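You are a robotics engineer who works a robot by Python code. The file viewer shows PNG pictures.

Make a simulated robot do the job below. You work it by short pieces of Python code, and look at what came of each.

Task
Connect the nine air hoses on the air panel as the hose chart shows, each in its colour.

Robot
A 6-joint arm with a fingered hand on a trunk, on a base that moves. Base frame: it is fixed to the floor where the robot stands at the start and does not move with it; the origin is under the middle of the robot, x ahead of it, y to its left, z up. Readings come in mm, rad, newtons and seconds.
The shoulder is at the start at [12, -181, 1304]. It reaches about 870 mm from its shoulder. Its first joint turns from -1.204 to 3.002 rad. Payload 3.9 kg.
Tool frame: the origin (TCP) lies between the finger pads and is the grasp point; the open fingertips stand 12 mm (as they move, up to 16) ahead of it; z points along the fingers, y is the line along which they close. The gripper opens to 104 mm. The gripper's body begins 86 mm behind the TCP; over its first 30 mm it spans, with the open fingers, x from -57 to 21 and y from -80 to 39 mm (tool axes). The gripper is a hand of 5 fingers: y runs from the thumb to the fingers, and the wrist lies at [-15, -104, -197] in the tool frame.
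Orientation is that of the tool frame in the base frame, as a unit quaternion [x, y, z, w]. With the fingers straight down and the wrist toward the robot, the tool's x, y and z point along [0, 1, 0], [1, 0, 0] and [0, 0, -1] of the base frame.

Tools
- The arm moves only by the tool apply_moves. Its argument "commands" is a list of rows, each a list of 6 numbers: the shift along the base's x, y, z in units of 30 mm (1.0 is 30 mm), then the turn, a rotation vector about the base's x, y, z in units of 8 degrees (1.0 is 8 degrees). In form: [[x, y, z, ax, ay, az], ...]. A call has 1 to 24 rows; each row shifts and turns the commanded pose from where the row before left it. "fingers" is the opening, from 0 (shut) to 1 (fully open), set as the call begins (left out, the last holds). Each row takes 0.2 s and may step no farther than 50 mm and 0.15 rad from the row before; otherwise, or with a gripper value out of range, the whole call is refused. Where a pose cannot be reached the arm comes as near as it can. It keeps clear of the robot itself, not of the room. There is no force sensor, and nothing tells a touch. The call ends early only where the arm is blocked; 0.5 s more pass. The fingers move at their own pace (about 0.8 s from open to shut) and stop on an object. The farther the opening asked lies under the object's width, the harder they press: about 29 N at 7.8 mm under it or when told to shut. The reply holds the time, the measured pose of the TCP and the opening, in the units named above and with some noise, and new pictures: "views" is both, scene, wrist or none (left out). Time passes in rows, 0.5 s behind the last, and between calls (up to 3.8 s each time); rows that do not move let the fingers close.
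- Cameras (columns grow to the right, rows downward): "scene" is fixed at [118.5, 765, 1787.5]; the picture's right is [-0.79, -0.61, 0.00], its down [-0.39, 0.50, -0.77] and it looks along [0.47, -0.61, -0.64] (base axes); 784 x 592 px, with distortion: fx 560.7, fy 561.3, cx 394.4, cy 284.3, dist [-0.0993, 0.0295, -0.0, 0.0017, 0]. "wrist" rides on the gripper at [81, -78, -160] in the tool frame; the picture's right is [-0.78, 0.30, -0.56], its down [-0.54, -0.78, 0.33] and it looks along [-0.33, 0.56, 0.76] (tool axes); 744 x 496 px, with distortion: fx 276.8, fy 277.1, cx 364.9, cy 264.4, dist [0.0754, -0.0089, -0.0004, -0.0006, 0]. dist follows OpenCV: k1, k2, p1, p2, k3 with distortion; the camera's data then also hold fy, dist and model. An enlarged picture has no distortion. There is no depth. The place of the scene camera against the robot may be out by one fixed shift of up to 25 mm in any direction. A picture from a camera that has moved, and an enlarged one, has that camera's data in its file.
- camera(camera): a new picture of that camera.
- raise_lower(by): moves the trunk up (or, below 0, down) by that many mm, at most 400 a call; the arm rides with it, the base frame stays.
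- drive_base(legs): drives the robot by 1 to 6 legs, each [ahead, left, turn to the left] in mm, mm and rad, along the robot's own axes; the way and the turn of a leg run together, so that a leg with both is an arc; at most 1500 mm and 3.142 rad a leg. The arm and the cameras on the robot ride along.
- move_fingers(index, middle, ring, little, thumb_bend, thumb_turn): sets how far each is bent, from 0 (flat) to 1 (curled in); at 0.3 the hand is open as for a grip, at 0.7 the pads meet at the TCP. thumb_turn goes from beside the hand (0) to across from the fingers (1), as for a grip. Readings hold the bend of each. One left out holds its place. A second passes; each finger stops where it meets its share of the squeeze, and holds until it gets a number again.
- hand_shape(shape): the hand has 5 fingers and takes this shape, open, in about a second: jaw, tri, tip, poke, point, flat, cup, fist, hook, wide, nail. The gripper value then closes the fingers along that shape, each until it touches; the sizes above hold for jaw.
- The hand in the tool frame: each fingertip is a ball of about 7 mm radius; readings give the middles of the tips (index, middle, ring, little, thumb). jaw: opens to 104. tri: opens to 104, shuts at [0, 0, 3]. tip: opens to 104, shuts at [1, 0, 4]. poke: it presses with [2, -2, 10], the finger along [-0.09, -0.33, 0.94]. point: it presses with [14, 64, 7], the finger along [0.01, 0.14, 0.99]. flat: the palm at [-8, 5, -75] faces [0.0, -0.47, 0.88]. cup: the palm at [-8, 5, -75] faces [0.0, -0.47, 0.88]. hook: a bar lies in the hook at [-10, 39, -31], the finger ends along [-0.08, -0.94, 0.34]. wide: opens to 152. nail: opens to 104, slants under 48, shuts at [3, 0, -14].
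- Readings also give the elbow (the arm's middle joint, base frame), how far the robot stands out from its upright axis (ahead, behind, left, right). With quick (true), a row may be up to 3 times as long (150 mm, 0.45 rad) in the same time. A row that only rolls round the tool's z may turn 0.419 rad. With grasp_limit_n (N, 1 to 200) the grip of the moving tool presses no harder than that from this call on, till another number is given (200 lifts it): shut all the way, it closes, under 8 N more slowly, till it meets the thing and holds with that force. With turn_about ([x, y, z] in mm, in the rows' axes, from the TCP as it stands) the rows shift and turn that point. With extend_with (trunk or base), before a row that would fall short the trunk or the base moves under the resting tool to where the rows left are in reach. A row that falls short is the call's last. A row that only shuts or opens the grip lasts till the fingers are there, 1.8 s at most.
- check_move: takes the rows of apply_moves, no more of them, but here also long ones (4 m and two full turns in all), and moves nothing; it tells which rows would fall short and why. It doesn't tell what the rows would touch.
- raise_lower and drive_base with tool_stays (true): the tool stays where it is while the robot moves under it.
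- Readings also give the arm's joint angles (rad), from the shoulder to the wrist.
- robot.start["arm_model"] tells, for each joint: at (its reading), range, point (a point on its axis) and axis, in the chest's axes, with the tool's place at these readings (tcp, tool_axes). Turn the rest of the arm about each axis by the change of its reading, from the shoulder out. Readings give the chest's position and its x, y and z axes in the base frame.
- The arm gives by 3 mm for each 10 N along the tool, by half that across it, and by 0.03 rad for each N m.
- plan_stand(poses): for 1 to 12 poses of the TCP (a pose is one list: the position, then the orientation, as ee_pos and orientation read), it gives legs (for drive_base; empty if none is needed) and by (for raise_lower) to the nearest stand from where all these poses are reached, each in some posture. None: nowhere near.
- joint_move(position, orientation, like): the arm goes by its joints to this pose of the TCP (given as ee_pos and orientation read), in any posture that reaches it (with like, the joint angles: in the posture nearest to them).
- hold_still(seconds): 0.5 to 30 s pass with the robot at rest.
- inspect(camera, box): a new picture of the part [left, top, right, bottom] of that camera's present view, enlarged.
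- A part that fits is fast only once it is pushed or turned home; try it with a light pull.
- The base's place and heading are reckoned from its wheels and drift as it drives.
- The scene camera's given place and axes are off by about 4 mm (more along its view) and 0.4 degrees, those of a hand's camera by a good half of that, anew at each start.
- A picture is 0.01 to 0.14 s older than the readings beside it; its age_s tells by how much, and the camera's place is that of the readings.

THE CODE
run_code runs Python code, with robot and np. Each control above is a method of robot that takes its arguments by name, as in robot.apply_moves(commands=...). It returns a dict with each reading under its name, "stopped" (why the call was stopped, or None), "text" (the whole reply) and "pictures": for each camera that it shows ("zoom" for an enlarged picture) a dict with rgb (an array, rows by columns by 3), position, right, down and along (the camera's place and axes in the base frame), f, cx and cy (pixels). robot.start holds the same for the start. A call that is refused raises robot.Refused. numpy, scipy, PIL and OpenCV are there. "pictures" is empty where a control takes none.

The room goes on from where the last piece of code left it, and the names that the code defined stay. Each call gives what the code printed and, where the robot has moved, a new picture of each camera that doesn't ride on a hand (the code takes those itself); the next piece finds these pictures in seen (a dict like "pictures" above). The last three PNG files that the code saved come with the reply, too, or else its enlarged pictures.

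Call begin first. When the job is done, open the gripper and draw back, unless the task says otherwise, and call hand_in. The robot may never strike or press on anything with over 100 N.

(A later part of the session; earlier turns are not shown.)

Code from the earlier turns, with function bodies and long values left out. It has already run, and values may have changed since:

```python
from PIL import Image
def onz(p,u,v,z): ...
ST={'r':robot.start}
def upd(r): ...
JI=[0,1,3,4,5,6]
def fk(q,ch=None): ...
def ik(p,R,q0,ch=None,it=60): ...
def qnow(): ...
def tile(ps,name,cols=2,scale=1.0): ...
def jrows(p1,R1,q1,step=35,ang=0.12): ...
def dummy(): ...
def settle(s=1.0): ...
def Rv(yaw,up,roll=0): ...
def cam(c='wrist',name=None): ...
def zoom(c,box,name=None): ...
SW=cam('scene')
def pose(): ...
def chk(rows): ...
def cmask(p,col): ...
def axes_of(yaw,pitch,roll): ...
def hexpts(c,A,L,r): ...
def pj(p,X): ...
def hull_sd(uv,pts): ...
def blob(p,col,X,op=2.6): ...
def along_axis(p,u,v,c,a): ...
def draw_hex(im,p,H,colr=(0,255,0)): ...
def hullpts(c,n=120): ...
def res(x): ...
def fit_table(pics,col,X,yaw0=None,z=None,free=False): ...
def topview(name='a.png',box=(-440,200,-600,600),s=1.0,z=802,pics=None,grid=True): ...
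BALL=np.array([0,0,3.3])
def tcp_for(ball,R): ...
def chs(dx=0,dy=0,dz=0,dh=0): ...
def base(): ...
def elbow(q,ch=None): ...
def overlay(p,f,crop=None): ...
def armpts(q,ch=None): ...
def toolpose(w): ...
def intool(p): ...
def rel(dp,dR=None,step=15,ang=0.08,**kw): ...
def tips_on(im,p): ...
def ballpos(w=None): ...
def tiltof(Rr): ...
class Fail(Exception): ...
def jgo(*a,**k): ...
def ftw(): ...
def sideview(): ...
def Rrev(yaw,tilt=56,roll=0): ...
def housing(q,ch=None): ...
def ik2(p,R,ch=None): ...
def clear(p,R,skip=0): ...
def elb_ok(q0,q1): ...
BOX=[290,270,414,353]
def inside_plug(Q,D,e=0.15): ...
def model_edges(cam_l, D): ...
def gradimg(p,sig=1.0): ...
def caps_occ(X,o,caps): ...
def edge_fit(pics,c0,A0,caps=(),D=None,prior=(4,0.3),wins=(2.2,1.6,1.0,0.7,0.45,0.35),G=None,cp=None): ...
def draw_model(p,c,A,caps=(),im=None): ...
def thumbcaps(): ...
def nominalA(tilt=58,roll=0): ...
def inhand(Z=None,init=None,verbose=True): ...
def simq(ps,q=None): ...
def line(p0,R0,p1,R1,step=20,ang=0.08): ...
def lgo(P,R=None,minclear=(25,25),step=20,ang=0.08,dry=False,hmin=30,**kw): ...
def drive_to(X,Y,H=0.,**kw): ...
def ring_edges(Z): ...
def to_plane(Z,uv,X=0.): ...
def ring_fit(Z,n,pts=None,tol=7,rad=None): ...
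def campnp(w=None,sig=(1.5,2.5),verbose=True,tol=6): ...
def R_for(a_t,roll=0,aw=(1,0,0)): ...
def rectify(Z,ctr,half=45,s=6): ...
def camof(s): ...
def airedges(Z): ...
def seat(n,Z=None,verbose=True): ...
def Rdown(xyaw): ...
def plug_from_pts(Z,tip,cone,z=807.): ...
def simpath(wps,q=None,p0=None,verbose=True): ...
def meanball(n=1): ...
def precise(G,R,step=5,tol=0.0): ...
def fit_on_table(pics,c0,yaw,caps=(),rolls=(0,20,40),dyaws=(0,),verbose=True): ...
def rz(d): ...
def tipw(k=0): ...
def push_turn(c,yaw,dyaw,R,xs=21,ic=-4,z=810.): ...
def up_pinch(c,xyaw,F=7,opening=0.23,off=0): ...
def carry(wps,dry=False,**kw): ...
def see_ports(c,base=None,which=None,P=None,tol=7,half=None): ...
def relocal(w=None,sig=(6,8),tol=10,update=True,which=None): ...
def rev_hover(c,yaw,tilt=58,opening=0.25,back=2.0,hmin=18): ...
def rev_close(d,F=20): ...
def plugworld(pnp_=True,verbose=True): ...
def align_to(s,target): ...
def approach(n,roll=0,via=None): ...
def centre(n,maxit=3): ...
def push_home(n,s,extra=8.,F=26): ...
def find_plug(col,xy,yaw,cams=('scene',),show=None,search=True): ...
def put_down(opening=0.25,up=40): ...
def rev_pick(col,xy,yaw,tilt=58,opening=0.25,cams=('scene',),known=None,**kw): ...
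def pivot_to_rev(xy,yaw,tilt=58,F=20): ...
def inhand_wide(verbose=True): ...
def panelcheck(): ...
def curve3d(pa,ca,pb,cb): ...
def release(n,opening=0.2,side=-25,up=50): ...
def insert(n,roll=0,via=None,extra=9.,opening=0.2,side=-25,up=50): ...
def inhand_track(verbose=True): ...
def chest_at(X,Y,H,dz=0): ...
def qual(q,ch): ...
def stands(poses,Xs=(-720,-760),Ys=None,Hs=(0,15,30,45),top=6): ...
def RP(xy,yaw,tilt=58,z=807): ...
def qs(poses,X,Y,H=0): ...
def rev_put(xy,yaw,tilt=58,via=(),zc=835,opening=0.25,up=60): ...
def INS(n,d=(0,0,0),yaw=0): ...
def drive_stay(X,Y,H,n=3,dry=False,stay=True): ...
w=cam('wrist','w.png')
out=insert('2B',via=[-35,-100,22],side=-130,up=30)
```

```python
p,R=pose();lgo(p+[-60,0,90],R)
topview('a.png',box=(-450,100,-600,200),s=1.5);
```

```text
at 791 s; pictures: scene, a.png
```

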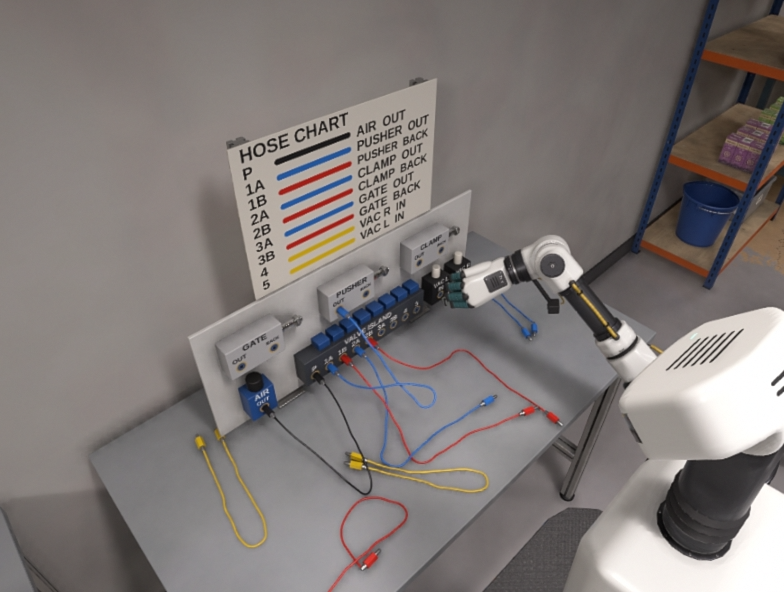

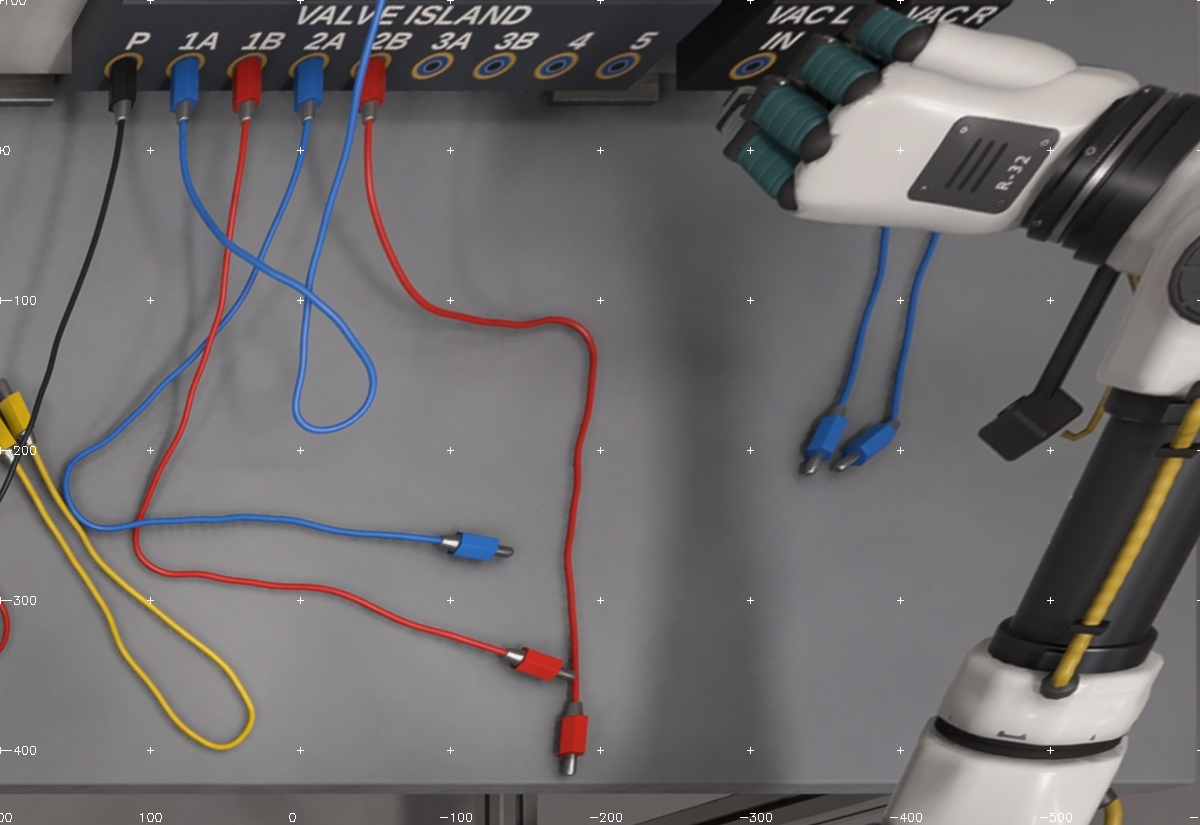

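```python
print(BALL,ST['r']['fingertips'],ST['r']['width'])
ka=find_plug('b',(-192,-347),150,search=False);kb=find_plug('b',(-197,-374),125,search=False);print(ka[:2],kb[:2])
tile([ka[2],kb[2]],'a.png',2)
```

```text
[0.  0.  3.3] [[0.7, 16.5, 4.1], [-7.4, -3.6, -46.5], [-23.9, -7.0, -55.6], [-35.9, -8.2, -62.1], [-0.9, -18.8, 3.5]] 21.5
plug [-191.919 -351.275  800.552] yaw 154.7 pitch -0.5 score 147/178
plug [-199.054 -373.993  806.626] yaw 128.5 pitch 0.2 score 124/154
(array([-195.261, -345.11 ,  807.086]), np.float64(154.68904391649343)) (array([-199.257, -373.605,  807.025]), np.float64(128.47268499899732))
at 791 s; pictures: a.png
```

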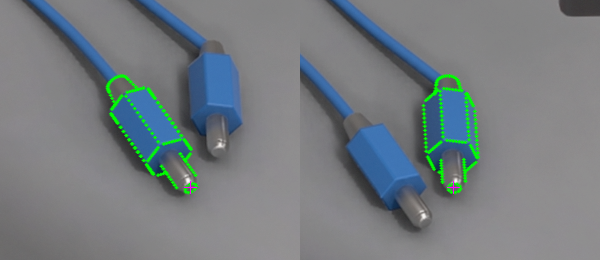

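```python
def UP(xy,xyaw,z=810):
    R=Rdown(xyaw);return (tcp_for(np.r_[xy[:2],z],R),R)
def stands2(poses,Xs,Ys,Hs=(0,),q0=(0.4,0.3,0,1.6,0.3,-1.2,0)):
    out=[]
    for H in Hs:
      for X in Xs:
        for Y in Ys:
            ch=chest_at(X,Y,H);q=np.array(q0,float);ms=[];Q=[]
            for P,R in poses:
                q,ok=ik(P,R,q,ch,it=30);ms.append(qual(q,ch) if ok else -9);Q.append(q)
                if not ok: break
            Q=np.array(Q);out.append((round(float(min(ms)),2),X,int(Y),H,Q.min(0)[JI].round(2).tolist(),Q.max(0)[JI].round(2).tolist()))
    out.sort(key=lambda o:-o[0]);print(*out[:4],sep='\n');print();return out
SB=[UP((-199,-374),128),UP((-240,-450),155),UP((-260,-540),185)];SA=[UP((-195,-345),155),UP((-300,-335),130),UP((-325,-300),80),UP((-260,-255),40)]
stands2(SB,(-720,-770),range(-400,150,50));stands2(SA,(-720,-770,-820),range(-300,250,50));stands2(SB+SA[:1]+SA,(-720,-770,-820),range(-300,250,50));
```

```text
(-0.01, -720, -50, 0, [0.4, 0.52, 0.55, 0.89, -1.96, -2.08], [1.01, 0.73, 1.67, 1.3, -1.44, -0.55])
(-0.02, -720, -250, 0, [0.39, -0.13, 1.56, 0.26, -1.97, -1.36], [0.52, 0.48, 1.83, 1.18, -1.61, -0.57])
(-0.02, -720, -200, 0, [0.39, 0.05, 1.44, 0.43, -1.97, -1.46], [0.56, 0.57, 1.81, 1.24, -1.6, -0.53])
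(-0.02, -720, -150, 0, [0.4, 0.22, 1.27, 0.59, -1.97, -1.59], [0.62, 0.63, 1.79, 1.24, -1.56, -0.51])

(0.18, -770, 50, 0, [0.03, 0.0, 0.75, -0.48, -1.63, -1.42], [0.97, 0.82, 2.06, 1.2, -1.28, 0.77])
(0.06, -720, 50, 0, [-0.2, 0.0, 1.19, -0.48, -1.67, -1.23], [0.68, 1.09, 2.22, 1.35, -1.0, 0.75])
(0.03, -770, 0, 0, [0.08, -0.15, 1.02, -0.63, -1.65, -1.25], [0.83, 0.7, 2.1, 1.05, -1.35, 0.76])
(-0.0, -720, 0, 0, [-0.1, -0.18, 1.36, -0.65, -1.67, -1.1], [0.61, 0.92, 2.26, 1.15, -1.13, 0.71])

(-0.18, -720, -50, 0, [-0.03, -0.36, 0.55, -0.82, -1.96, -2.08], [1.01, 0.73, 2.26, 1.3, -1.32, 0.7])
(-9.0, -720, -300, 0, [0.16, -0.4, 1.61, -0.15, -2.0, -1.29], [0.54, 0.36, 2.07, 1.09, -1.58, -0.61])
(-9.0, -720, -250, 0, [-0.33, -0.4, 1.56, -1.76, -1.97, -1.36], [0.53, 0.48, 2.12, 1.18, -0.27, -0.3])
(-9.0, -720, -200, 0, [0.01, -0.4, 1.44, -0.75, -1.97, -1.46], [0.56, 0.57, 2.17, 1.24, -1.28, -0.3])
at 791 s; pictures: none, as the robot has not moved
```

```python
QV=np.array([0.5,0.48,0,2.16,0.53,-1.44,0.15])
def lookpose(dy=-290,X=-200,z=1040,dry=False):
    b,h=base();P=b+rz(h)@[X+740,dy,z];R=Rv(10+h,25);q1,ok=ik(P,R,QV,it=40);assert ok
    return jgo(P,R,q1,dry=dry)
def reloc():
    settle(0.5);relocal(sig=(10,12),tol=14);relocal();print(base())
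lookpose();drive_to(-722,-130,0);reloc()
P,R=UP(kb[0],128,900);lgo(P,R,fingers=0.17);print(qnow().round(2))
w=cam('wrist','w.png')
```

```text
base (array([-726.662, -131.545,   -0.   ]), np.float64(0.17485947849441685)) None
relocal ['3A', '3B', '4', '5', 'VL', 'CO', 'CB', 'VR'] [-0.5  1.4 -0.6  1.1  0.7  0. ] cost 2.0
relocal ['3A', '3B', '4', '5', 'VL', 'CO', 'CB', 'VR'] [-0.1  0.  -0.5  1.   0.7 -0.1] cost 1.7
(array([-727.248, -130.174,   -0.   ]), np.float64(0.1668037349988094))
[ 0.53  0.32  0.    1.91  0.71 -1.76 -0.36]
at 800 s; pictures: scene, w.png
```

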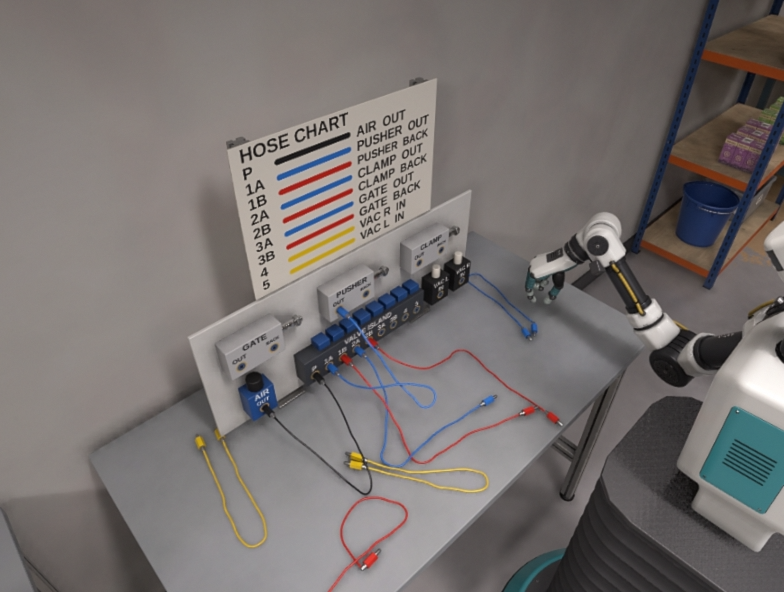

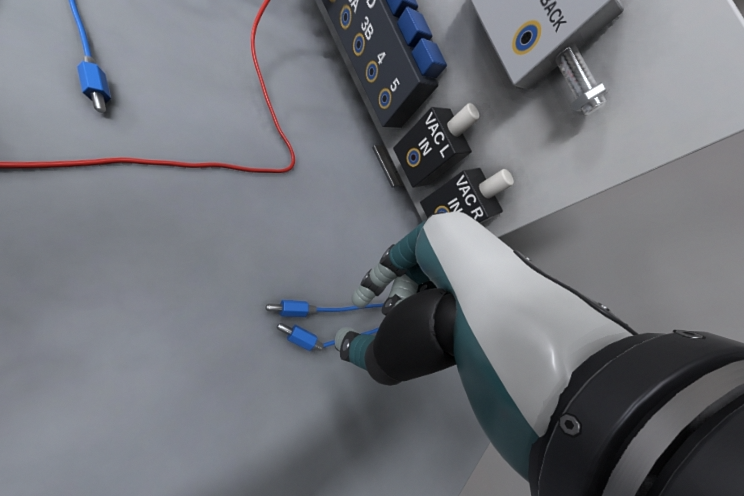

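```python
ka=find_plug('b',ka[0],ka[1],cams=('scene','wrist'),search=False);kb=find_plug('b',kb[0],kb[1],cams=('scene','wrist'),search=False);print(ka[:2],kb[:2])
print(ST['r']['fingertips'],ST['r']['width'])
a=rz(kb[1])@[1,0,0];n=rz(kb[1]-90)@[1,0,0];G=kb[0]-3.5*a
for k_ in (0,4):
    t=UP(G,kb[1],808.3)[0]+Rdown(kb[1])@np.array(ST['r']['fingertips'][k_]);print(t.round(1),'in A',(rz(-ka[1])@(t-ka[0])).round(1),'in B',(rz(-kb[1])@(t-kb[0])).round(1))
tile([ka[2],kb[2]],'a.png',2)
```

```text
plug [-195.922 -345.872  805.89 ] yaw 154.1 pitch 0.3 score 220/339
plug [-199.545 -374.43   804.766] yaw 128.2 pitch -0.4 score 189/315
(array([-195.922, -345.872,  805.89 ]), np.float64(154.05778213774295)) (array([-199.545, -374.43 ,  804.766]), np.float64(128.19366730831652))
[[0.1, 15.7, 4.1], [-8.7, -3.7, -47.1], [-25.0, -7.3, -54.7], [-35.9, -8.2, -62.1], [0.6, -16.9, 2.5]] 17.8
[-185.1 -367.4  807.5] in A [-19.1  14.6   1.6] in B [ -3.4 -15.7   2.7]
[-211.  -387.2  809.1] in A [-4.5 43.7  3.2] in B [-2.9 16.9  4.3]
at 800 s; pictures: a.png
```

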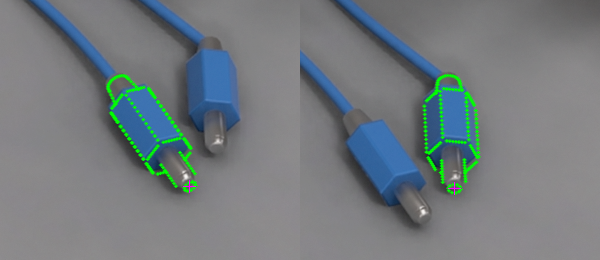

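```python
c=np.array([-199.8,-374.2,807]);G=c-2*a
up_pinch(G,128.3,F=8,opening=0.18);rel([0,0,5],step=3)
Z=zoom('wrist',BOX,'a.png')
```

```text
pinch width 13.8
at 806 s; pictures: scene, a.png
```

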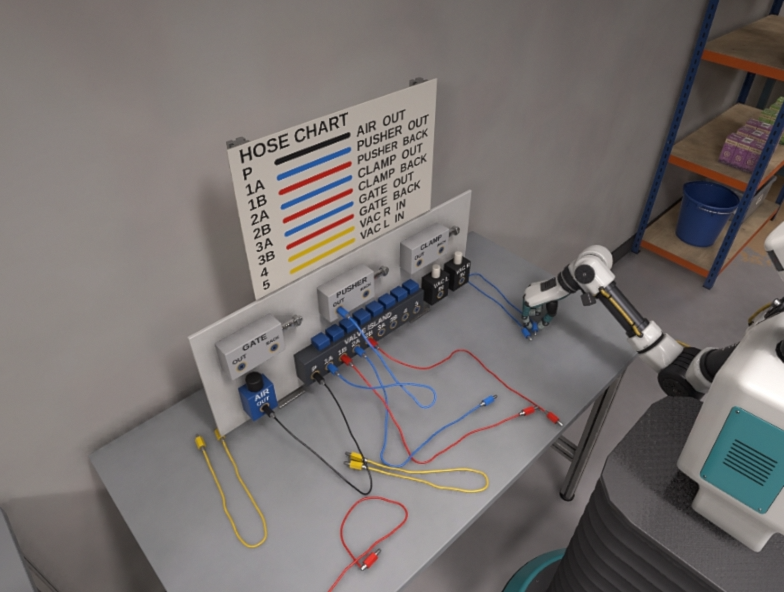

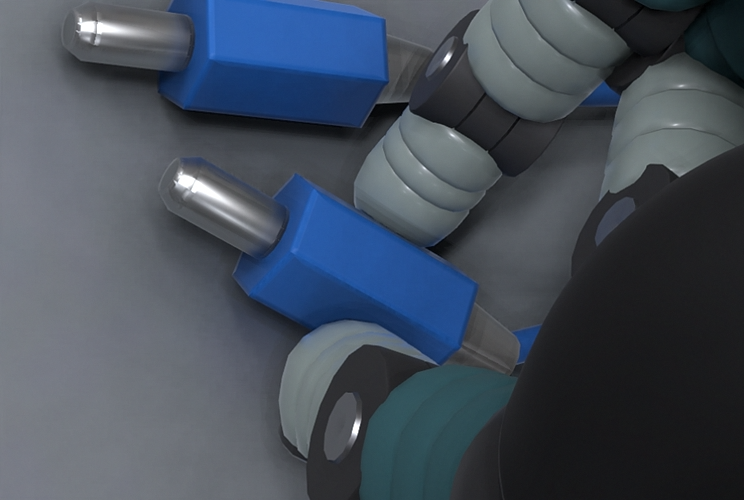

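```python
carry([UP((-225,-420),145,815),UP((-245,-480),170,815),UP((-265,-535),190,815)]);settle(0.5)
Z=put_down(0.25,60)
lgo(*UP((-230,-450),160,930))
topview('a.png',box=(-450,100,-600,200),s=1.5);
```

```text
carry: ok False clear [  5.198 136.688] housing [153.935 187.332] qmin [ 0.39  0.28  1.23  0.65 -2.01 -1.68] qmax [ 0.65  0.64  1.78  1.28 -1.56 -0.51] would fall short: row 13 (row 13: joint 5 at its end (1 is at the shoulder); short by 6.0 mm and 0.035 rad; another posture of the arm reaches the last pose; with extend_with the robot looks for a pla
Traceback (most recent call last):
  File "code149", line 2, in <module>
    carry([UP((-225,-420),145,815),UP((-245,-480),170,815),UP((-265,-535),190,815)]);settle(0.5)
    ~~~~~^^^^^^^^^^^^^^^^^^^^^^^^^^^^^^^^^^^^^^^^^^^^^^^^^^^^^^^^^^^^^^^^^^^^^^^^^^^
  File "code83", line 16, in carry
    raise Fail('carry')
Fail: carry
at 806 s; pictures: scene
```

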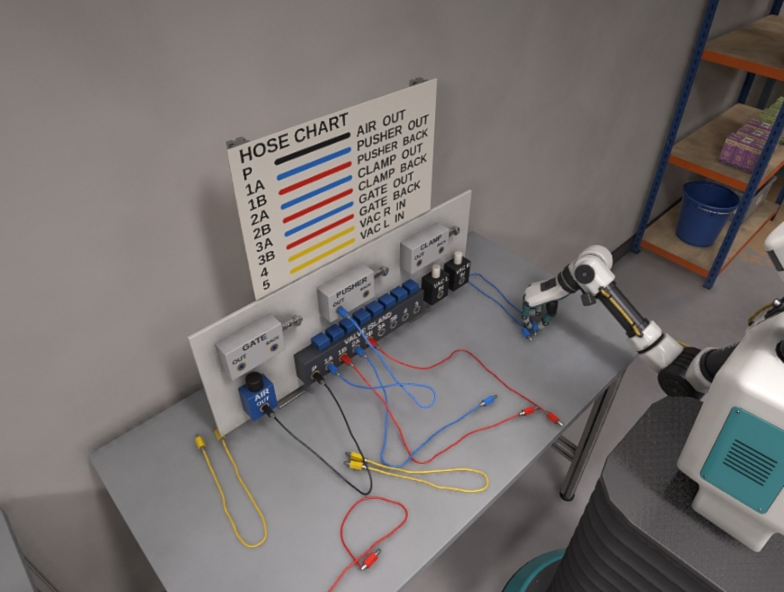

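```python
carry([UP((-225,-420),145,815),UP((-245,-480),168,815),UP((-275,-535),182,815)]);settle(0.5)
Z=put_down(0.25,35)
lgo(*UP((-230,-430),140,930))
topview('a.png',box=(-450,100,-600,200),s=1.5);
```

```text
at 816 s; pictures: scene, a.png
```

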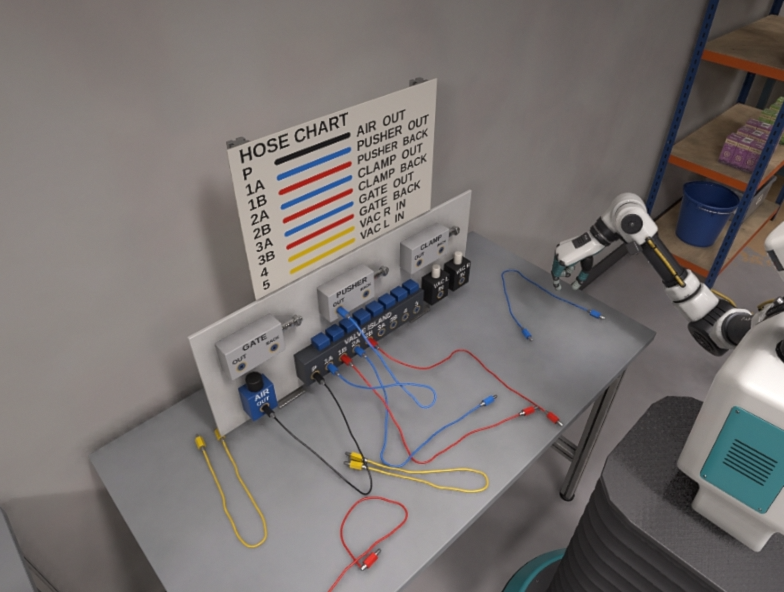

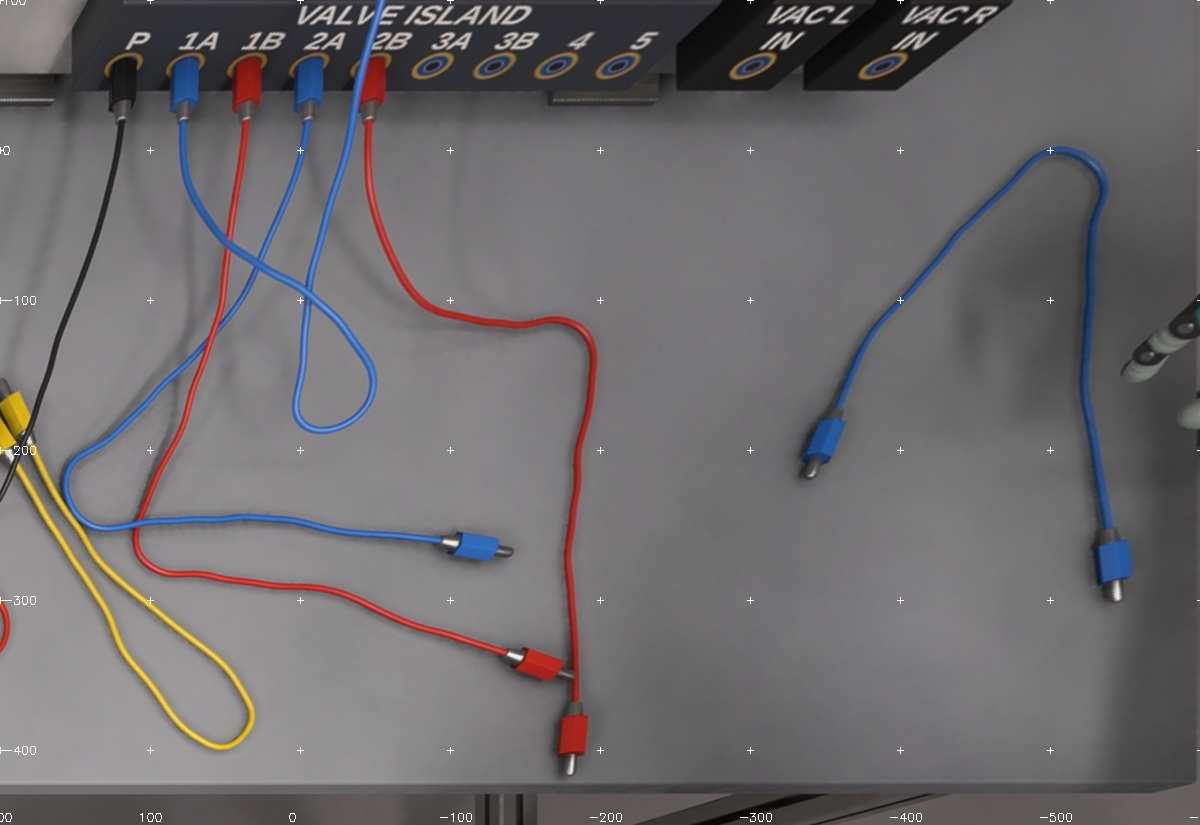

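```python
ka=find_plug('b',ka[0],ka[1],search=False);print(ka[:2])
SA=[UP(ka[0],ka[1]),UP((-270,-345),130),UP((-300,-320),90),UP((-275,-255),50)]
stands2(SA,(-720,-770,-820),range(-400,250,50),Hs=(0,15,25))
stands([RP((-275,-255),55)],Xs=(-720,-770),Ys=np.arange(-350,200,50),Hs=(0,10,20));dummy()
```

```text
plug [-196.22  -346.616  804.427] yaw 157.4 pitch -0.4 score 148/178
(array([-197.564, -344.128,  807.067]), np.float64(157.4478131726768))
(0.23, -770, 50, 0, [0.06, 0.05, 0.8, -0.35, -1.66, -1.44], [0.94, 0.75, 1.97, 1.16, -1.25, 0.62])
(0.18, -720, 50, 0, [-0.2, 0.06, 1.22, -0.34, -1.69, -1.25], [0.66, 0.97, 2.13, 1.31, -1.08, 0.62])
(0.13, -820, -50, 15, [-0.11, 0.11, 1.17, -0.41, -1.62, -1.11], [0.63, 1.02, 2.07, 1.19, -1.0, 0.85])
(0.12, -820, -100, 15, [0.02, -0.06, 1.3, -0.57, -1.6, -1.0], [0.6, 0.84, 2.08, 1.12, -1.15, 0.82])

(np.float64(0.2), -720, -100, 0, array([ 0.27,  0.47,  1.7 ,  1.66, -1.75, -2.51]))
(np.float64(0.46), -720, -150, 10, array([ 0.07,  0.66,  1.87,  1.77, -1.45, -2.46]))
(np.float64(0.45), -770, -300, 20, array([ 0.17,  0.37,  1.87,  1.43, -1.44, -2.29]))
at 816 s; pictures: none, as the robot has not moved
```

```python
drive_to(-760,40,0)
lgo(*UP(ka[0],150,900));reloc()
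up_pinch(ka[0]-1.5*(rz(ka[1])@[1,0,0]),ka[1],F=8);rel([0,0,5],step=3)
Z1=zoom('wrist',BOX)
carry([UP((-270,-345),130,815),UP((-305,-325),90,815),UP((-285,-265),45,815)]);settle(0.5)
Z2=put_down(0.25,35)
lgo(*UP((-260,-330),90,950))
tile([Z1['rgb'],Z2['rgb']],'b.png',2)
topview('a.png',box=(-450,100,-600,200),s=1.5);
```

```text
base (array([-759.151,   43.521,   -0.   ]), np.float64(0.1668037349988094)) None
relocal ['3A', '3B', '4', '5', 'CO', 'CB'] [ 2.2 -0.3  1.2 -0.3  1.1  1.6] cost 1.4
relocal ['3A', '3B', '4', '5', 'CO', 'CB'] [ 0.   0.1  1.2 -0.2  1.4 -0.3] cost 1.2
(array([-757.476,   42.885,    0.   ]), np.float64(0.24248608300162308))
pinch width 13.5
at 839 s; pictures: scene, b.png, a.png
```

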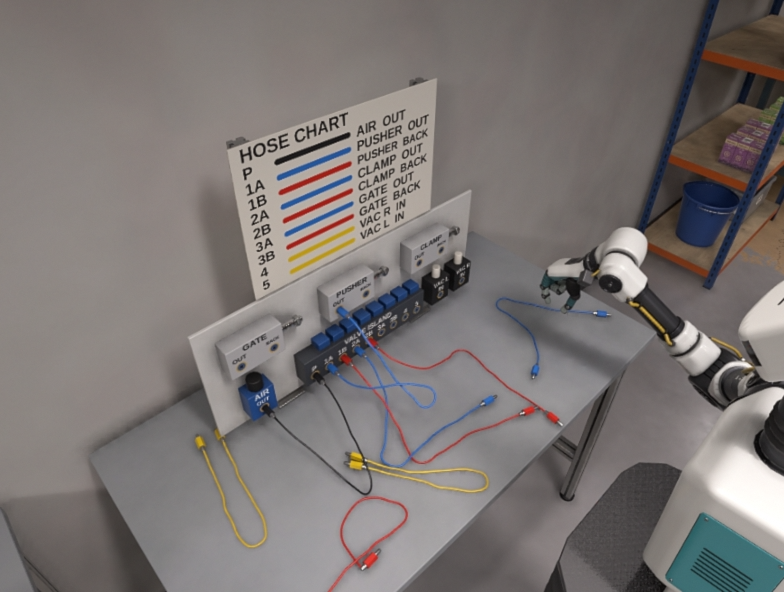

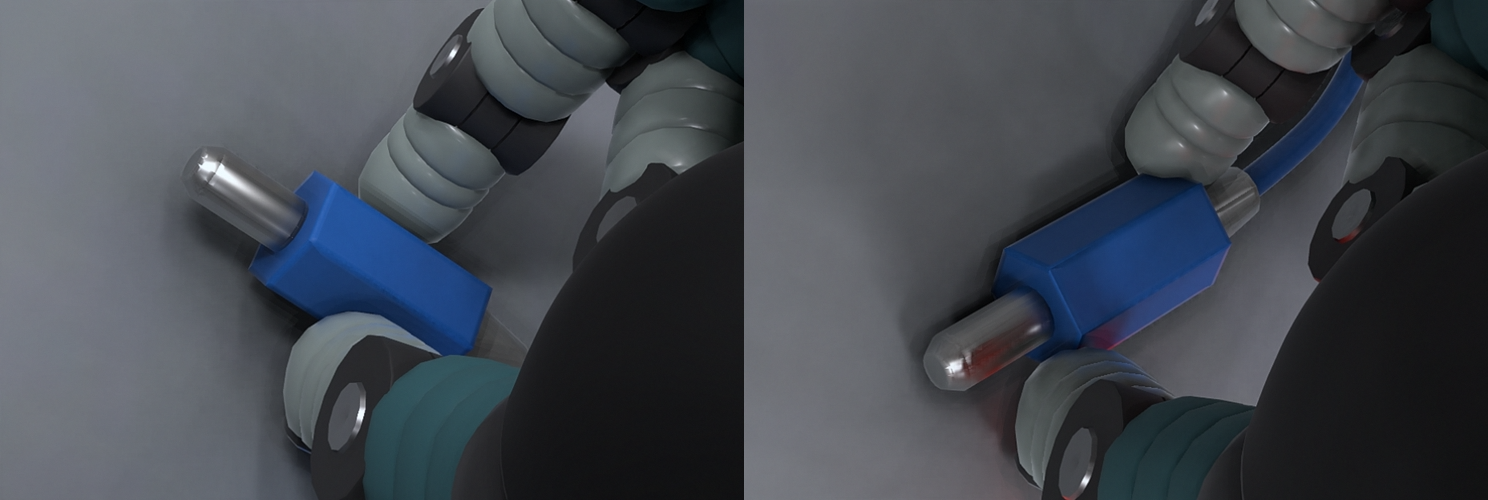

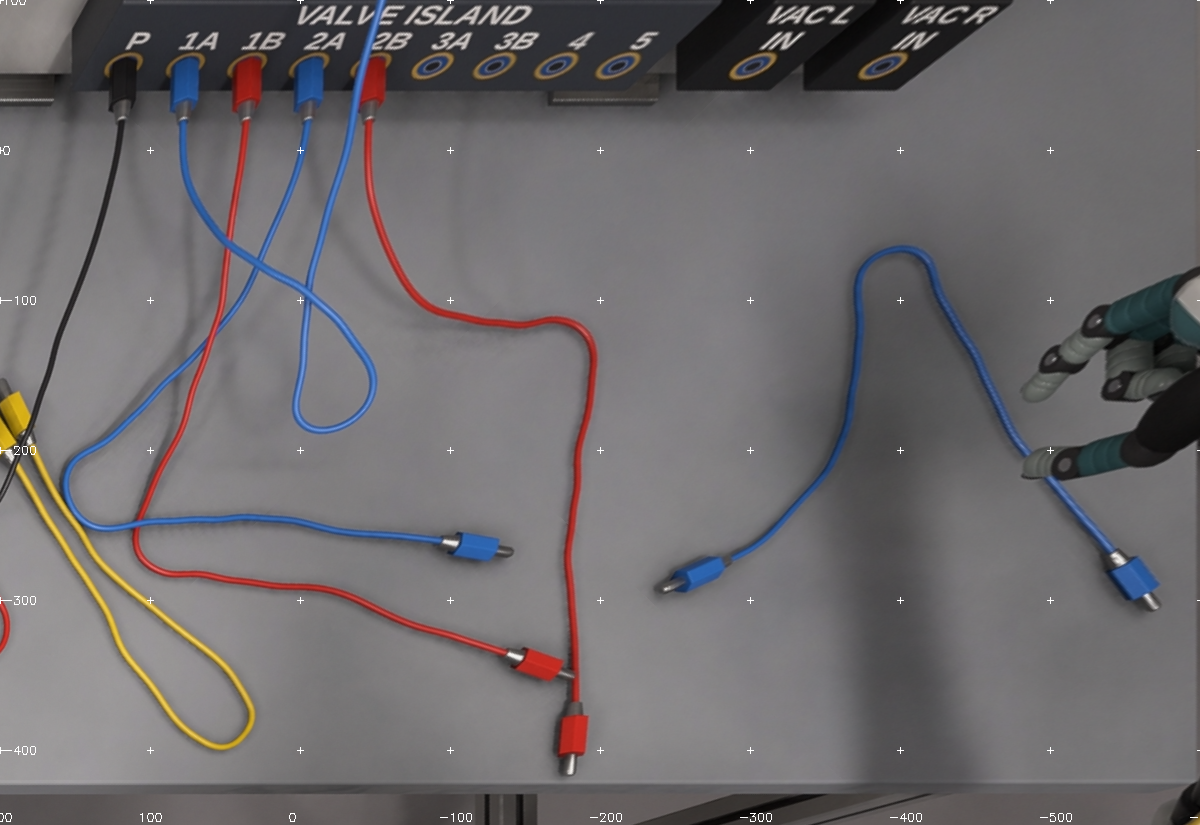

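```python
ka=find_plug('b',(-284,-262),117);print(ka[:2])
o=stands2([RP(ka[0],ka[1],58,900),RP(ka[0],ka[1])],Xs=(-720,-760,-800),Ys=range(-800,-250,40),Hs=(40,50,60,70,80),q0=(0.19,0.7,0,2.05,1.88,-1.59,-2.25))
for H in (40,50,60,70,80): print([x for x in o if x[3]==H][0])
print(clear(*RP(ka[0],ka[1])))
Image.fromarray(ka[2]).save('a.png')
```

```text
plug [-284.966 -260.046  806.617] yaw 114.2 pitch 0.2 score 118/153
(array([-285.141, -259.688,  807.035]), np.float64(114.20712818586401))
(0.25, -720, -600, 70, [0.32, 0.73, 1.42, 1.85, -1.66, -2.67], [0.33, 0.9, 1.61, 2.04, -1.6, -2.47])
(0.23, -720, -640, 70, [0.47, 0.62, 1.29, 1.73, -1.72, -2.67], [0.48, 0.75, 1.51, 1.89, -1.7, -2.43])
(0.2, -720, -720, 80, [0.52, 0.7, 1.09, 1.75, -1.66, -2.72], [0.54, 0.83, 1.35, 1.9, -1.63, -2.48])
(0.17, -720, -520, 60, [0.31, 0.66, 1.51, 1.81, -1.78, -2.66], [0.34, 0.82, 1.7, 2.01, -1.72, -2.45])

(-9.0, -720, -800, 40, [1.22, -0.21, 0.53, 0.98, -1.81, -2.78], [1.22, -0.21, 0.53, 0.98, -1.81, -2.78])
(0.08, -720, -400, 50, [0.22, 0.71, 1.61, 1.88, -1.87, -2.72], [0.25, 0.91, 1.79, 2.13, -1.79, -2.54])
(0.17, -720, -520, 60, [0.31, 0.66, 1.51, 1.81, -1.78, -2.66], [0.34, 0.82, 1.7, 2.01, -1.72, -2.45])
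(0.25, -720, -600, 70, [0.32, 0.73, 1.42, 1.85, -1.66, -2.67], [0.33, 0.9, 1.61, 2.04, -1.6, -2.47])
(0.2, -720, -720, 80, [0.52, 0.7, 1.09, 1.75, -1.66, -2.72], [0.54, 0.83, 1.35, 1.9, -1.63, -2.48])
(np.float64(3.4495409296374646), np.float64(73.73129496778114))
at 839 s; pictures: a.png
```

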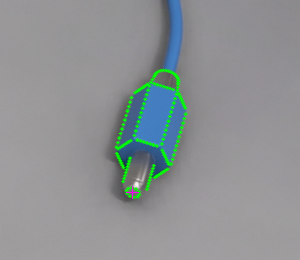

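```python
print('castor',onz(SW,738,457,0).round(),'leg',onz(SW,567,497,0).round(),'shelf',onz(SW,690,287,0).round())
qs([RP(ka[0],ka[1],58,900),RP(ka[0],ka[1])],-745,-520,60)
def qs2(poses,X,Y,H,q0):
    ch=chest_at(X,Y,H);q=np.array(q0,float);out=[]
    for P,R in poses:
        q,ok=ik(P,R,q,ch,it=40);out.append((ok,round(float(qual(q,ch)),2),q[JI].round(2).tolist(),np.round(housing(q,ch)).tolist(),elbow(q,ch).round().tolist()))
    print((X,Y,H),*out,sep='\n   ')
QR=(0.19,0.7,0,2.05,1.88,-1.59,-2.25)
for st in ((-745,-520,60),(-745,-560,65),(-745,-480,58)):
    qs2([RP(ka[0],ka[1],58,900),RP(ka[0],ka[1]),RP((-270,-250),60,58,860)],*st,QR)
print(robot.start['arm_model'])
```

```text
castor [ -743. -1157.     0.] leg [-377. -553.    0.] shelf [ -162. -1998.     0.]
(-745, -520, 60)
   (True, np.float64(0.16), [0.41, 0.81, 1.59, 2.0, -1.79, -2.49], 157)
   (True, np.float64(0.11), [0.39, 0.66, 1.39, 1.8, -1.84, -2.71], 66)
(-745, -520, 60)
   (True, 0.16, [0.41, 0.81, 1.59, 2.0, -1.79, -2.49], [158.0, 62.0], [-314.0, -615.0, 987.0])
   (True, 0.11, [0.39, 0.66, 1.39, 1.8, -1.84, -2.71], [66.0, 64.0], [-343.0, -591.0, 953.0])
   (True, 0.11, [-0.23, 0.96, 2.17, 1.33, -0.56, -1.68], [120.0, 201.0], [-352.0, -745.0, 1002.0])
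(-745, -560, 65)
   (True, 0.22, [0.4, 0.85, 1.56, 2.01, -1.73, -2.5], [158.0, 62.0], [-301.0, -625.0, 996.0])
   (True, 0.18, [0.39, 0.7, 1.35, 1.82, -1.77, -2.71], [66.0, 64.0], [-330.0, -602.0, 961.0])
   (True, 0.07, [-0.23, 0.96, 2.15, 1.23, -0.52, -1.57], [122.0, 204.0], [-335.0, -749.0, 1001.0])
(-745, -480, 58)
   (True, 0.18, [0.34, 0.88, 1.64, 2.07, -1.77, -2.53], [158.0, 62.0], [-314.0, -616.0, 998.0])
   (True, 0.12, [0.32, 0.71, 1.45, 1.86, -1.83, -2.73], [66.0, 64.0], [-344.0, -589.0, 957.0])
   (True, -0.15, [-0.4, 1.21, 2.21, 1.5, -0.3, -1.75], [118.0, 200.0], [-327.0, -737.0, 1075.0])
{'at': [0.80861, 1.4659, 0.0, 1.32191, 1.4282, -1.69506, -0.2522], 'range': [[-1.15192, 2.96706], [-0.40143, 2.56563], [0.0, 0.0], [0.03491, 2.51327], [-2.86234, 2.86234], [-2.00713, 2.00713], [-3.00197, 3.00197]], 'point': [[39.9, -105.4, 1.6], [39.9, -175.1, 1.9], [47.5, -273.9, -4.8], [85.6, -504.2, 1.2], [149.4, -556.5, 60.3], [278.9, -666.2, 192.5], [312.4, -666.6, 148.8]], 'axis': [[0.0, -1.0, 0.0048], [-0.6905, -0.0034, -0.7234], [0.0, 0.0, 0.0], [-0.7194, -0.1014, 0.6872], [0.6878, -0.2418, 0.6844], [-0.1981, -0.9696, -0.1435], [0.6077, -0.0066, -0.7941]], 'slides': [False, False, False, False, False, False, False], 'tcp': [384.8, -652.8, -4.1], 'tool_axes': [[-0.0001, 1.0, -0.0084], [1.0, 0.0002, 0.0074], [0.0074, -0.0084, -0.9999]]}
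at 839 s; pictures: none, as the robot has not moved
```

```python
lookpose();drive_to(-750,-545,0);drive_to(-750,-545,63);reloc();print(pose()[0],ST['r']['stands out'])
P,R=RP(ka[0],ka[1],58,920);q1,ok=ik(P,R,np.array(QR),it=40);print(ok);jgo(P,R,q1,dry=True)
rows,ps=jrows(P,R,q1,35,0.12);print(np.array([p for p,_ in ps])[::3].round());print(chk(rows)[:200])
w=cam('wrist','w.png')
```

```text
base (array([-747.9  , -546.839,    0.   ]), np.float64(0.07059874446237595)) None
base (array([-746.014, -546.587,    0.   ]), np.float64(63.840801342523)) None
relocal ['5', 'VL'] [-2.3  3.2 -0.2  0.5  0.2 -7.9] cost 0.3
relocal ['5', 'VL'] [-0.2  0.3 -0.1  0.1  0.1 -0.7] cost 0.0
(array([-750.668, -539.694,    0.   ]), np.float64(63.346128533473404))
[-250.016 -190.    1038.6  ] [570.0, 309.0, 292.0, 434.0]
True
clear [86.197 73.726] elbow 942.9589539781759 q [ 0.413  0.885  0.     1.582  2.057 -1.747 -2.474] 23 NOT MOVED
[[-250. -190. 1039.]
 [-248. -197.  997.]
 [-247. -208.  961.]
 [-248. -221.  931.]
 [-252. -233.  909.]
 [-259. -243.  898.]
 [-269. -251.  897.]
 [-279. -258.  909.]]
every row is in reach
fingertips at the last pose, as now bent (base frame): [[365.0, -145.0, 921.0], [398.0, -176.0, 955.0], [401.0, -174.0, 973.0], [401.0, -173.0, 987.0], [405.0, -136.0, 922.0]]
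at 849 s; pictures: scene, w.png
```

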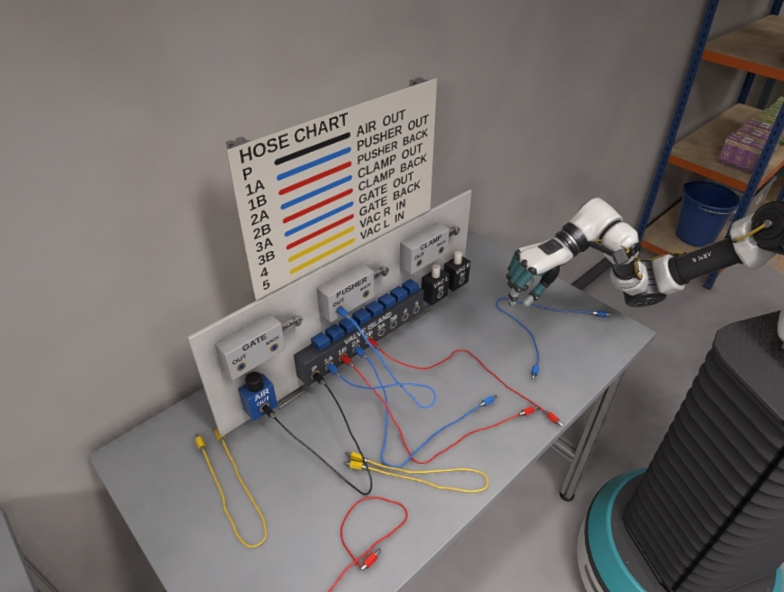

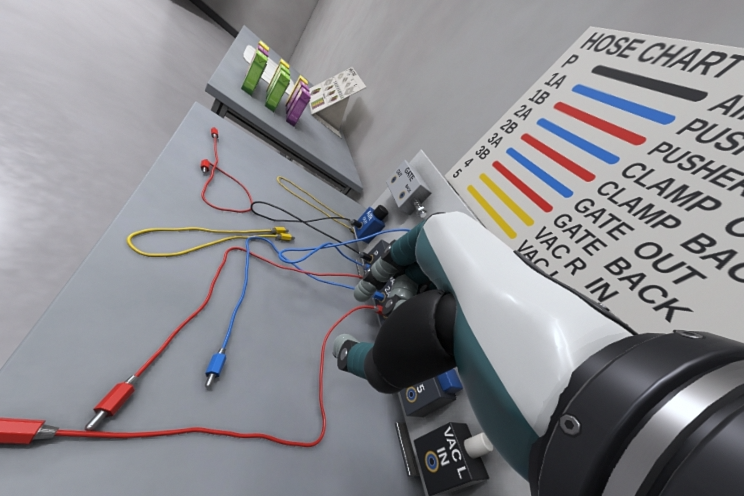

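```python
for col,xy,yw in (('b',(-266,-111),-100),('r',(-343,-157),-108)):
    s=find_plug(col,xy,yw);t=find_plug(col,s[0],s[1],cams=('wrist',),search=False);print(col,s[0].round(1),t[0].round(1),(t[0]-s[0]).round(1))
dummy()
```

```text
plug [-266.399 -111.446  806.957] yaw -100.2 pitch 0.5 score 154/190
plug [-265.781 -111.048  806.465] yaw -99.9 pitch 0.2 score 112/159
b [-266.4 -111.4  807.1] [-265.9 -111.4  807. ] [ 0.5  0.  -0. ]
plug [-344.262 -153.584  806.847] yaw -109.8 pitch 0.4 score 149/183
plug [-343.561 -151.351  802.364] yaw -109.9 pitch -0.9 score 129/159
r [-344.3 -153.4  807.1] [-343.9 -153.4  807.1] [0.5 0.1 0.1]
at 849 s; pictures: none, as the robot has not moved
```

```python
jgo(P,R,q1)
out=rev_pick('b',ka[0],ka[1],tilt=58,known=ka);tile(out,'a.png',3)
rel([0,0,45],step=10);lgo(*RP((-260,-240),78,58,865));inhand_track();drive_stay(-750,-300,30,dry=True)
```

```text
plug [-282.9   -259.853  806.929] yaw 114.3 pitch -0.1 score 131/159
 wrist offset [ 1.038  0.981 -0.41 ]
ball z 806.9 widths 14.1 10.4
inhand c [ 1.176 -2.033  3.868] tilt 57.8 yaw -0.9 tip [-12.664  -2.446  25.874] score 106/116
  inhand c [ 1.1 -2.   3.9] tilt 57.8 yaw -0.9 q 0.91
  inhand c [ 0.4 -1.3  4.6] tilt 57.0 yaw -0.8 q 0.90
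(False, -0.54, [-0.52, 1.69, 1.78, 2.86, -0.64, -3.0])
(True, 0.25, [0.08, 0.9, 1.91, 1.86, -1.1, -2.26])
(True, -0.26, [-0.28, 1.41, 1.9, 2.55, -0.8, -2.77])
(True, 0.37, [0.16, 0.78, 1.89, 1.84, -1.34, -2.31])
(True, -0.03, [-0.09, 1.18, 1.88, 2.25, -1.12, -2.6])
(True, 0.36, [0.27, 0.66, 1.81, 1.82, -1.59, -2.36])
at 867 s; pictures: scene, a.png
```

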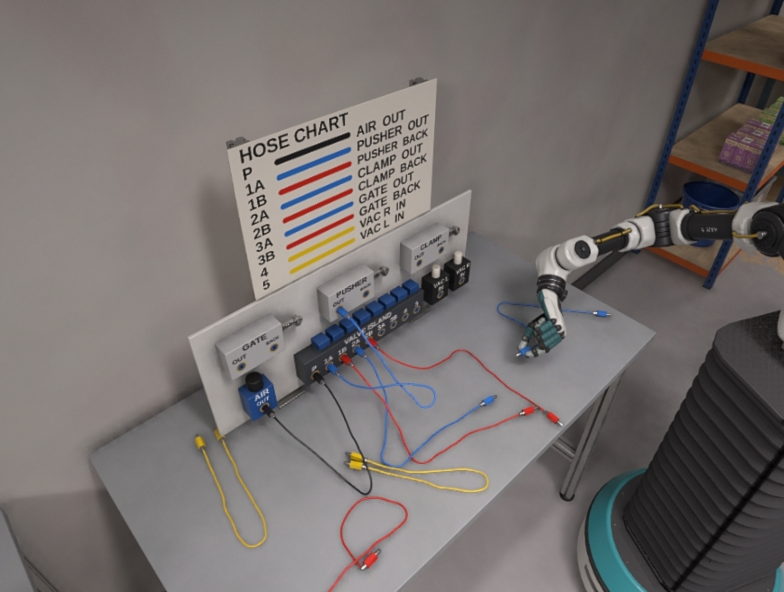

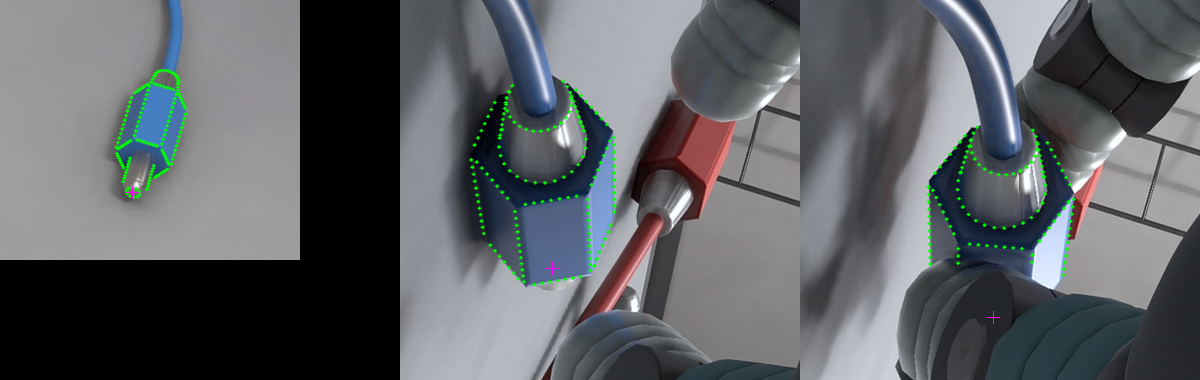

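```python
def drive_stay(X,Y,H,n=3,dry=False,qmin=0.0):
    b,h=base();p,R=pose();off=fk(qnow())[0]-p;best=None
    for order in ((0,1),(1,0)):
        cur=np.array([b[0],b[1],h]);st=(np.array([X,Y,H],float)-cur)/n;legs=[];log=[];q=qnow()
        for i in range(n):
            for k in order:
                d=rz(-cur[2])@[st[0],st[1],0];leg,dc=(([d[0],d[1],0],[st[0],st[1],0]),([0,0,np.radians(st[2])],[0,0,st[2]]))[k]
                if np.abs(dc).max()<(2 if k==0 else 0.4): continue
                cur=cur+dc;legs.append([float(v) for v in leg]);ch=chest_at(*cur);q,ok=ik(p+off,R,q,ch,it=40);log.append((round(float(qual(q,ch)),2) if ok else -9,q[JI].round(2).tolist()))
        m=min(l[0] for l in log)
        if best is None or m>best[0]: best=(m,legs,log)
    if dry or best[0]<qmin:
        print(*best[2],sep='\n')
        if dry: return
        raise Fail('drive_stay')
    r=upd(robot.drive_base(legs=best[1],tool_stays=True));print('base',base(),r['stopped'],'tool moved',(pose()[0]-p).round(1),qnow().round(2))
    if r['stopped']: raise Fail('stopped')
drive_stay(-750,-320,30)
lgo(*RP((-190,-210),32,58,865));inhand_track()
drive_stay(-725,-20,0)
lgo(*RP((-130,-190),5,58,885));inhand_track()
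topview('a.png',box=(-450,100,-600,200),s=1.5);
```

```text
base (array([-747.219, -318.244,    0.   ]), np.float64(29.656210179780995)) None tool moved [ 1.2 -1.5  0. ] [ 0.3   0.58  0.    1.81  1.74 -1.63 -2.32]
  inhand c [ 0.8 -0.4  4.6] tilt 56.3 yaw -2.0 q 0.89
base (array([-725.719,  -22.06 ,    0.   ]), np.float64(-0.2521867260479778)) None tool moved [-1.  -3.8 -0.5] [ 0.37  0.5   0.    1.74  1.55 -1.46 -2.21]
  inhand c [ 1.4 -1.4  3.9] tilt 55.1 yaw -1.8 q 0.90
at 895 s; pictures: scene, a.png
```

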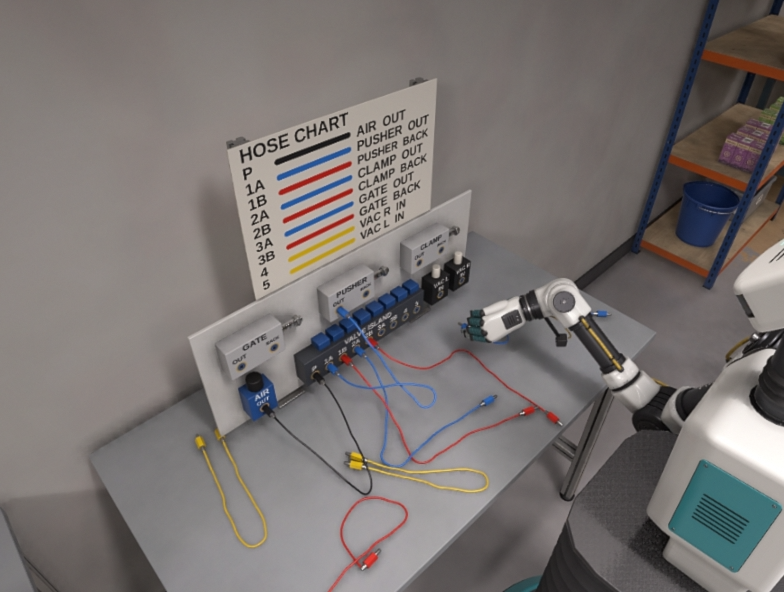

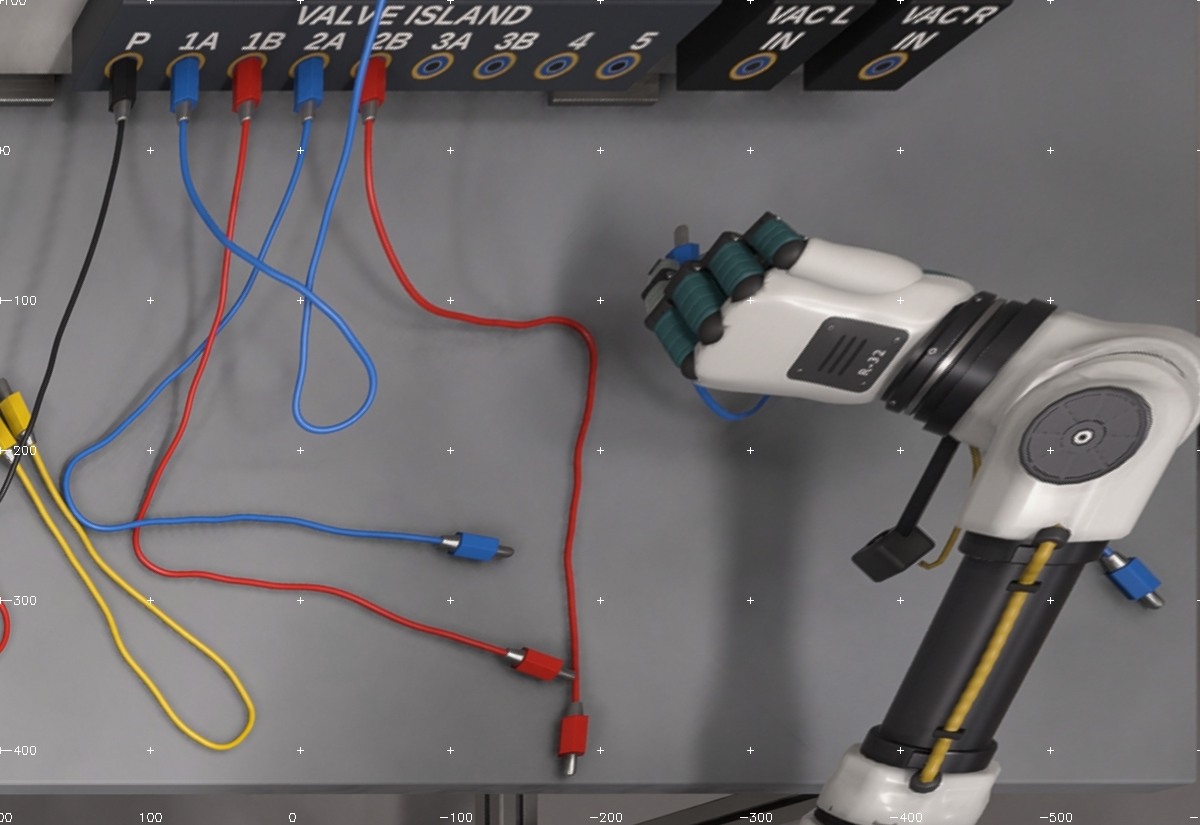

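```python
drive_stay(-720,170,0,n=1);reloc();inhand_track()
out=insert('3A',via=[-45,-70,22],side=-130,up=30);tile(out,'a.png',3)
```

```text
base (array([-714.584,  167.139,    0.   ]), np.float64(-0.4813698441003073)) None tool moved [-0.4 -3.1 -0.8] [ 0.39  0.76  0.    1.57  1.6  -1.11 -2.1 ]
relocal ['4', 'CB', 'VL'] [ 0.5  2.3 -0.1  0.8  0.4 11.7] cost 0.6
relocal ['4', 'CB', 'VL'] [ 0.1 -0.6 -0.1  1.   0.5  1.8] cost 0.1
(array([-720.162,  163.244,    0.   ]), np.float64(0.2944384275083021))
  inhand c [ 1.8 -1.3  3.6] tilt 55.3 yaw -2.4 q 0.90
  inhand c [ 1.6 -1.   4.2] tilt 55.3 yaw -2.3 q 0.88
  pnp {'3A': 1.0, '3B': 1.0, '4': 1.0, 'GO': 1.0, 'GB': 1.0} [-0.3  0.8  0.   3.1 -0.3  1.7] cost 9.0
pre [-23.8   3.7  22.3] [ 1.     0.004 -0.001]
  inhand c [ 1.7 -1.3  3.8] tilt 55.1 yaw -2.8 q 0.83
  pnp {'3B': 1.0, '4': 1.0, 'GO': 0.5, 'GB': 1.0} [-0.7  1.5  0.2  1.9 -1.1  2.1] cost 4.9
at6 [-6.5 -0.3  0.5] [ 1.    -0.005  0.005]
  5.00   2.90  -0.40   0.30  55.00   0.86
 11.00   8.40   1.10   0.70  54.00   0.80
 17.00  12.00   0.00  -0.20  55.00   0.80
 23.00  14.30  -0.30   0.50  55.00   0.80
 15.50  13.40   0.80   0.90  55.00   0.84
seat 3A gap -0.58 roll 27 pitch -2.2 yaw 2.3 score 3.43
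at 918 s; pictures: scene, a.png
```

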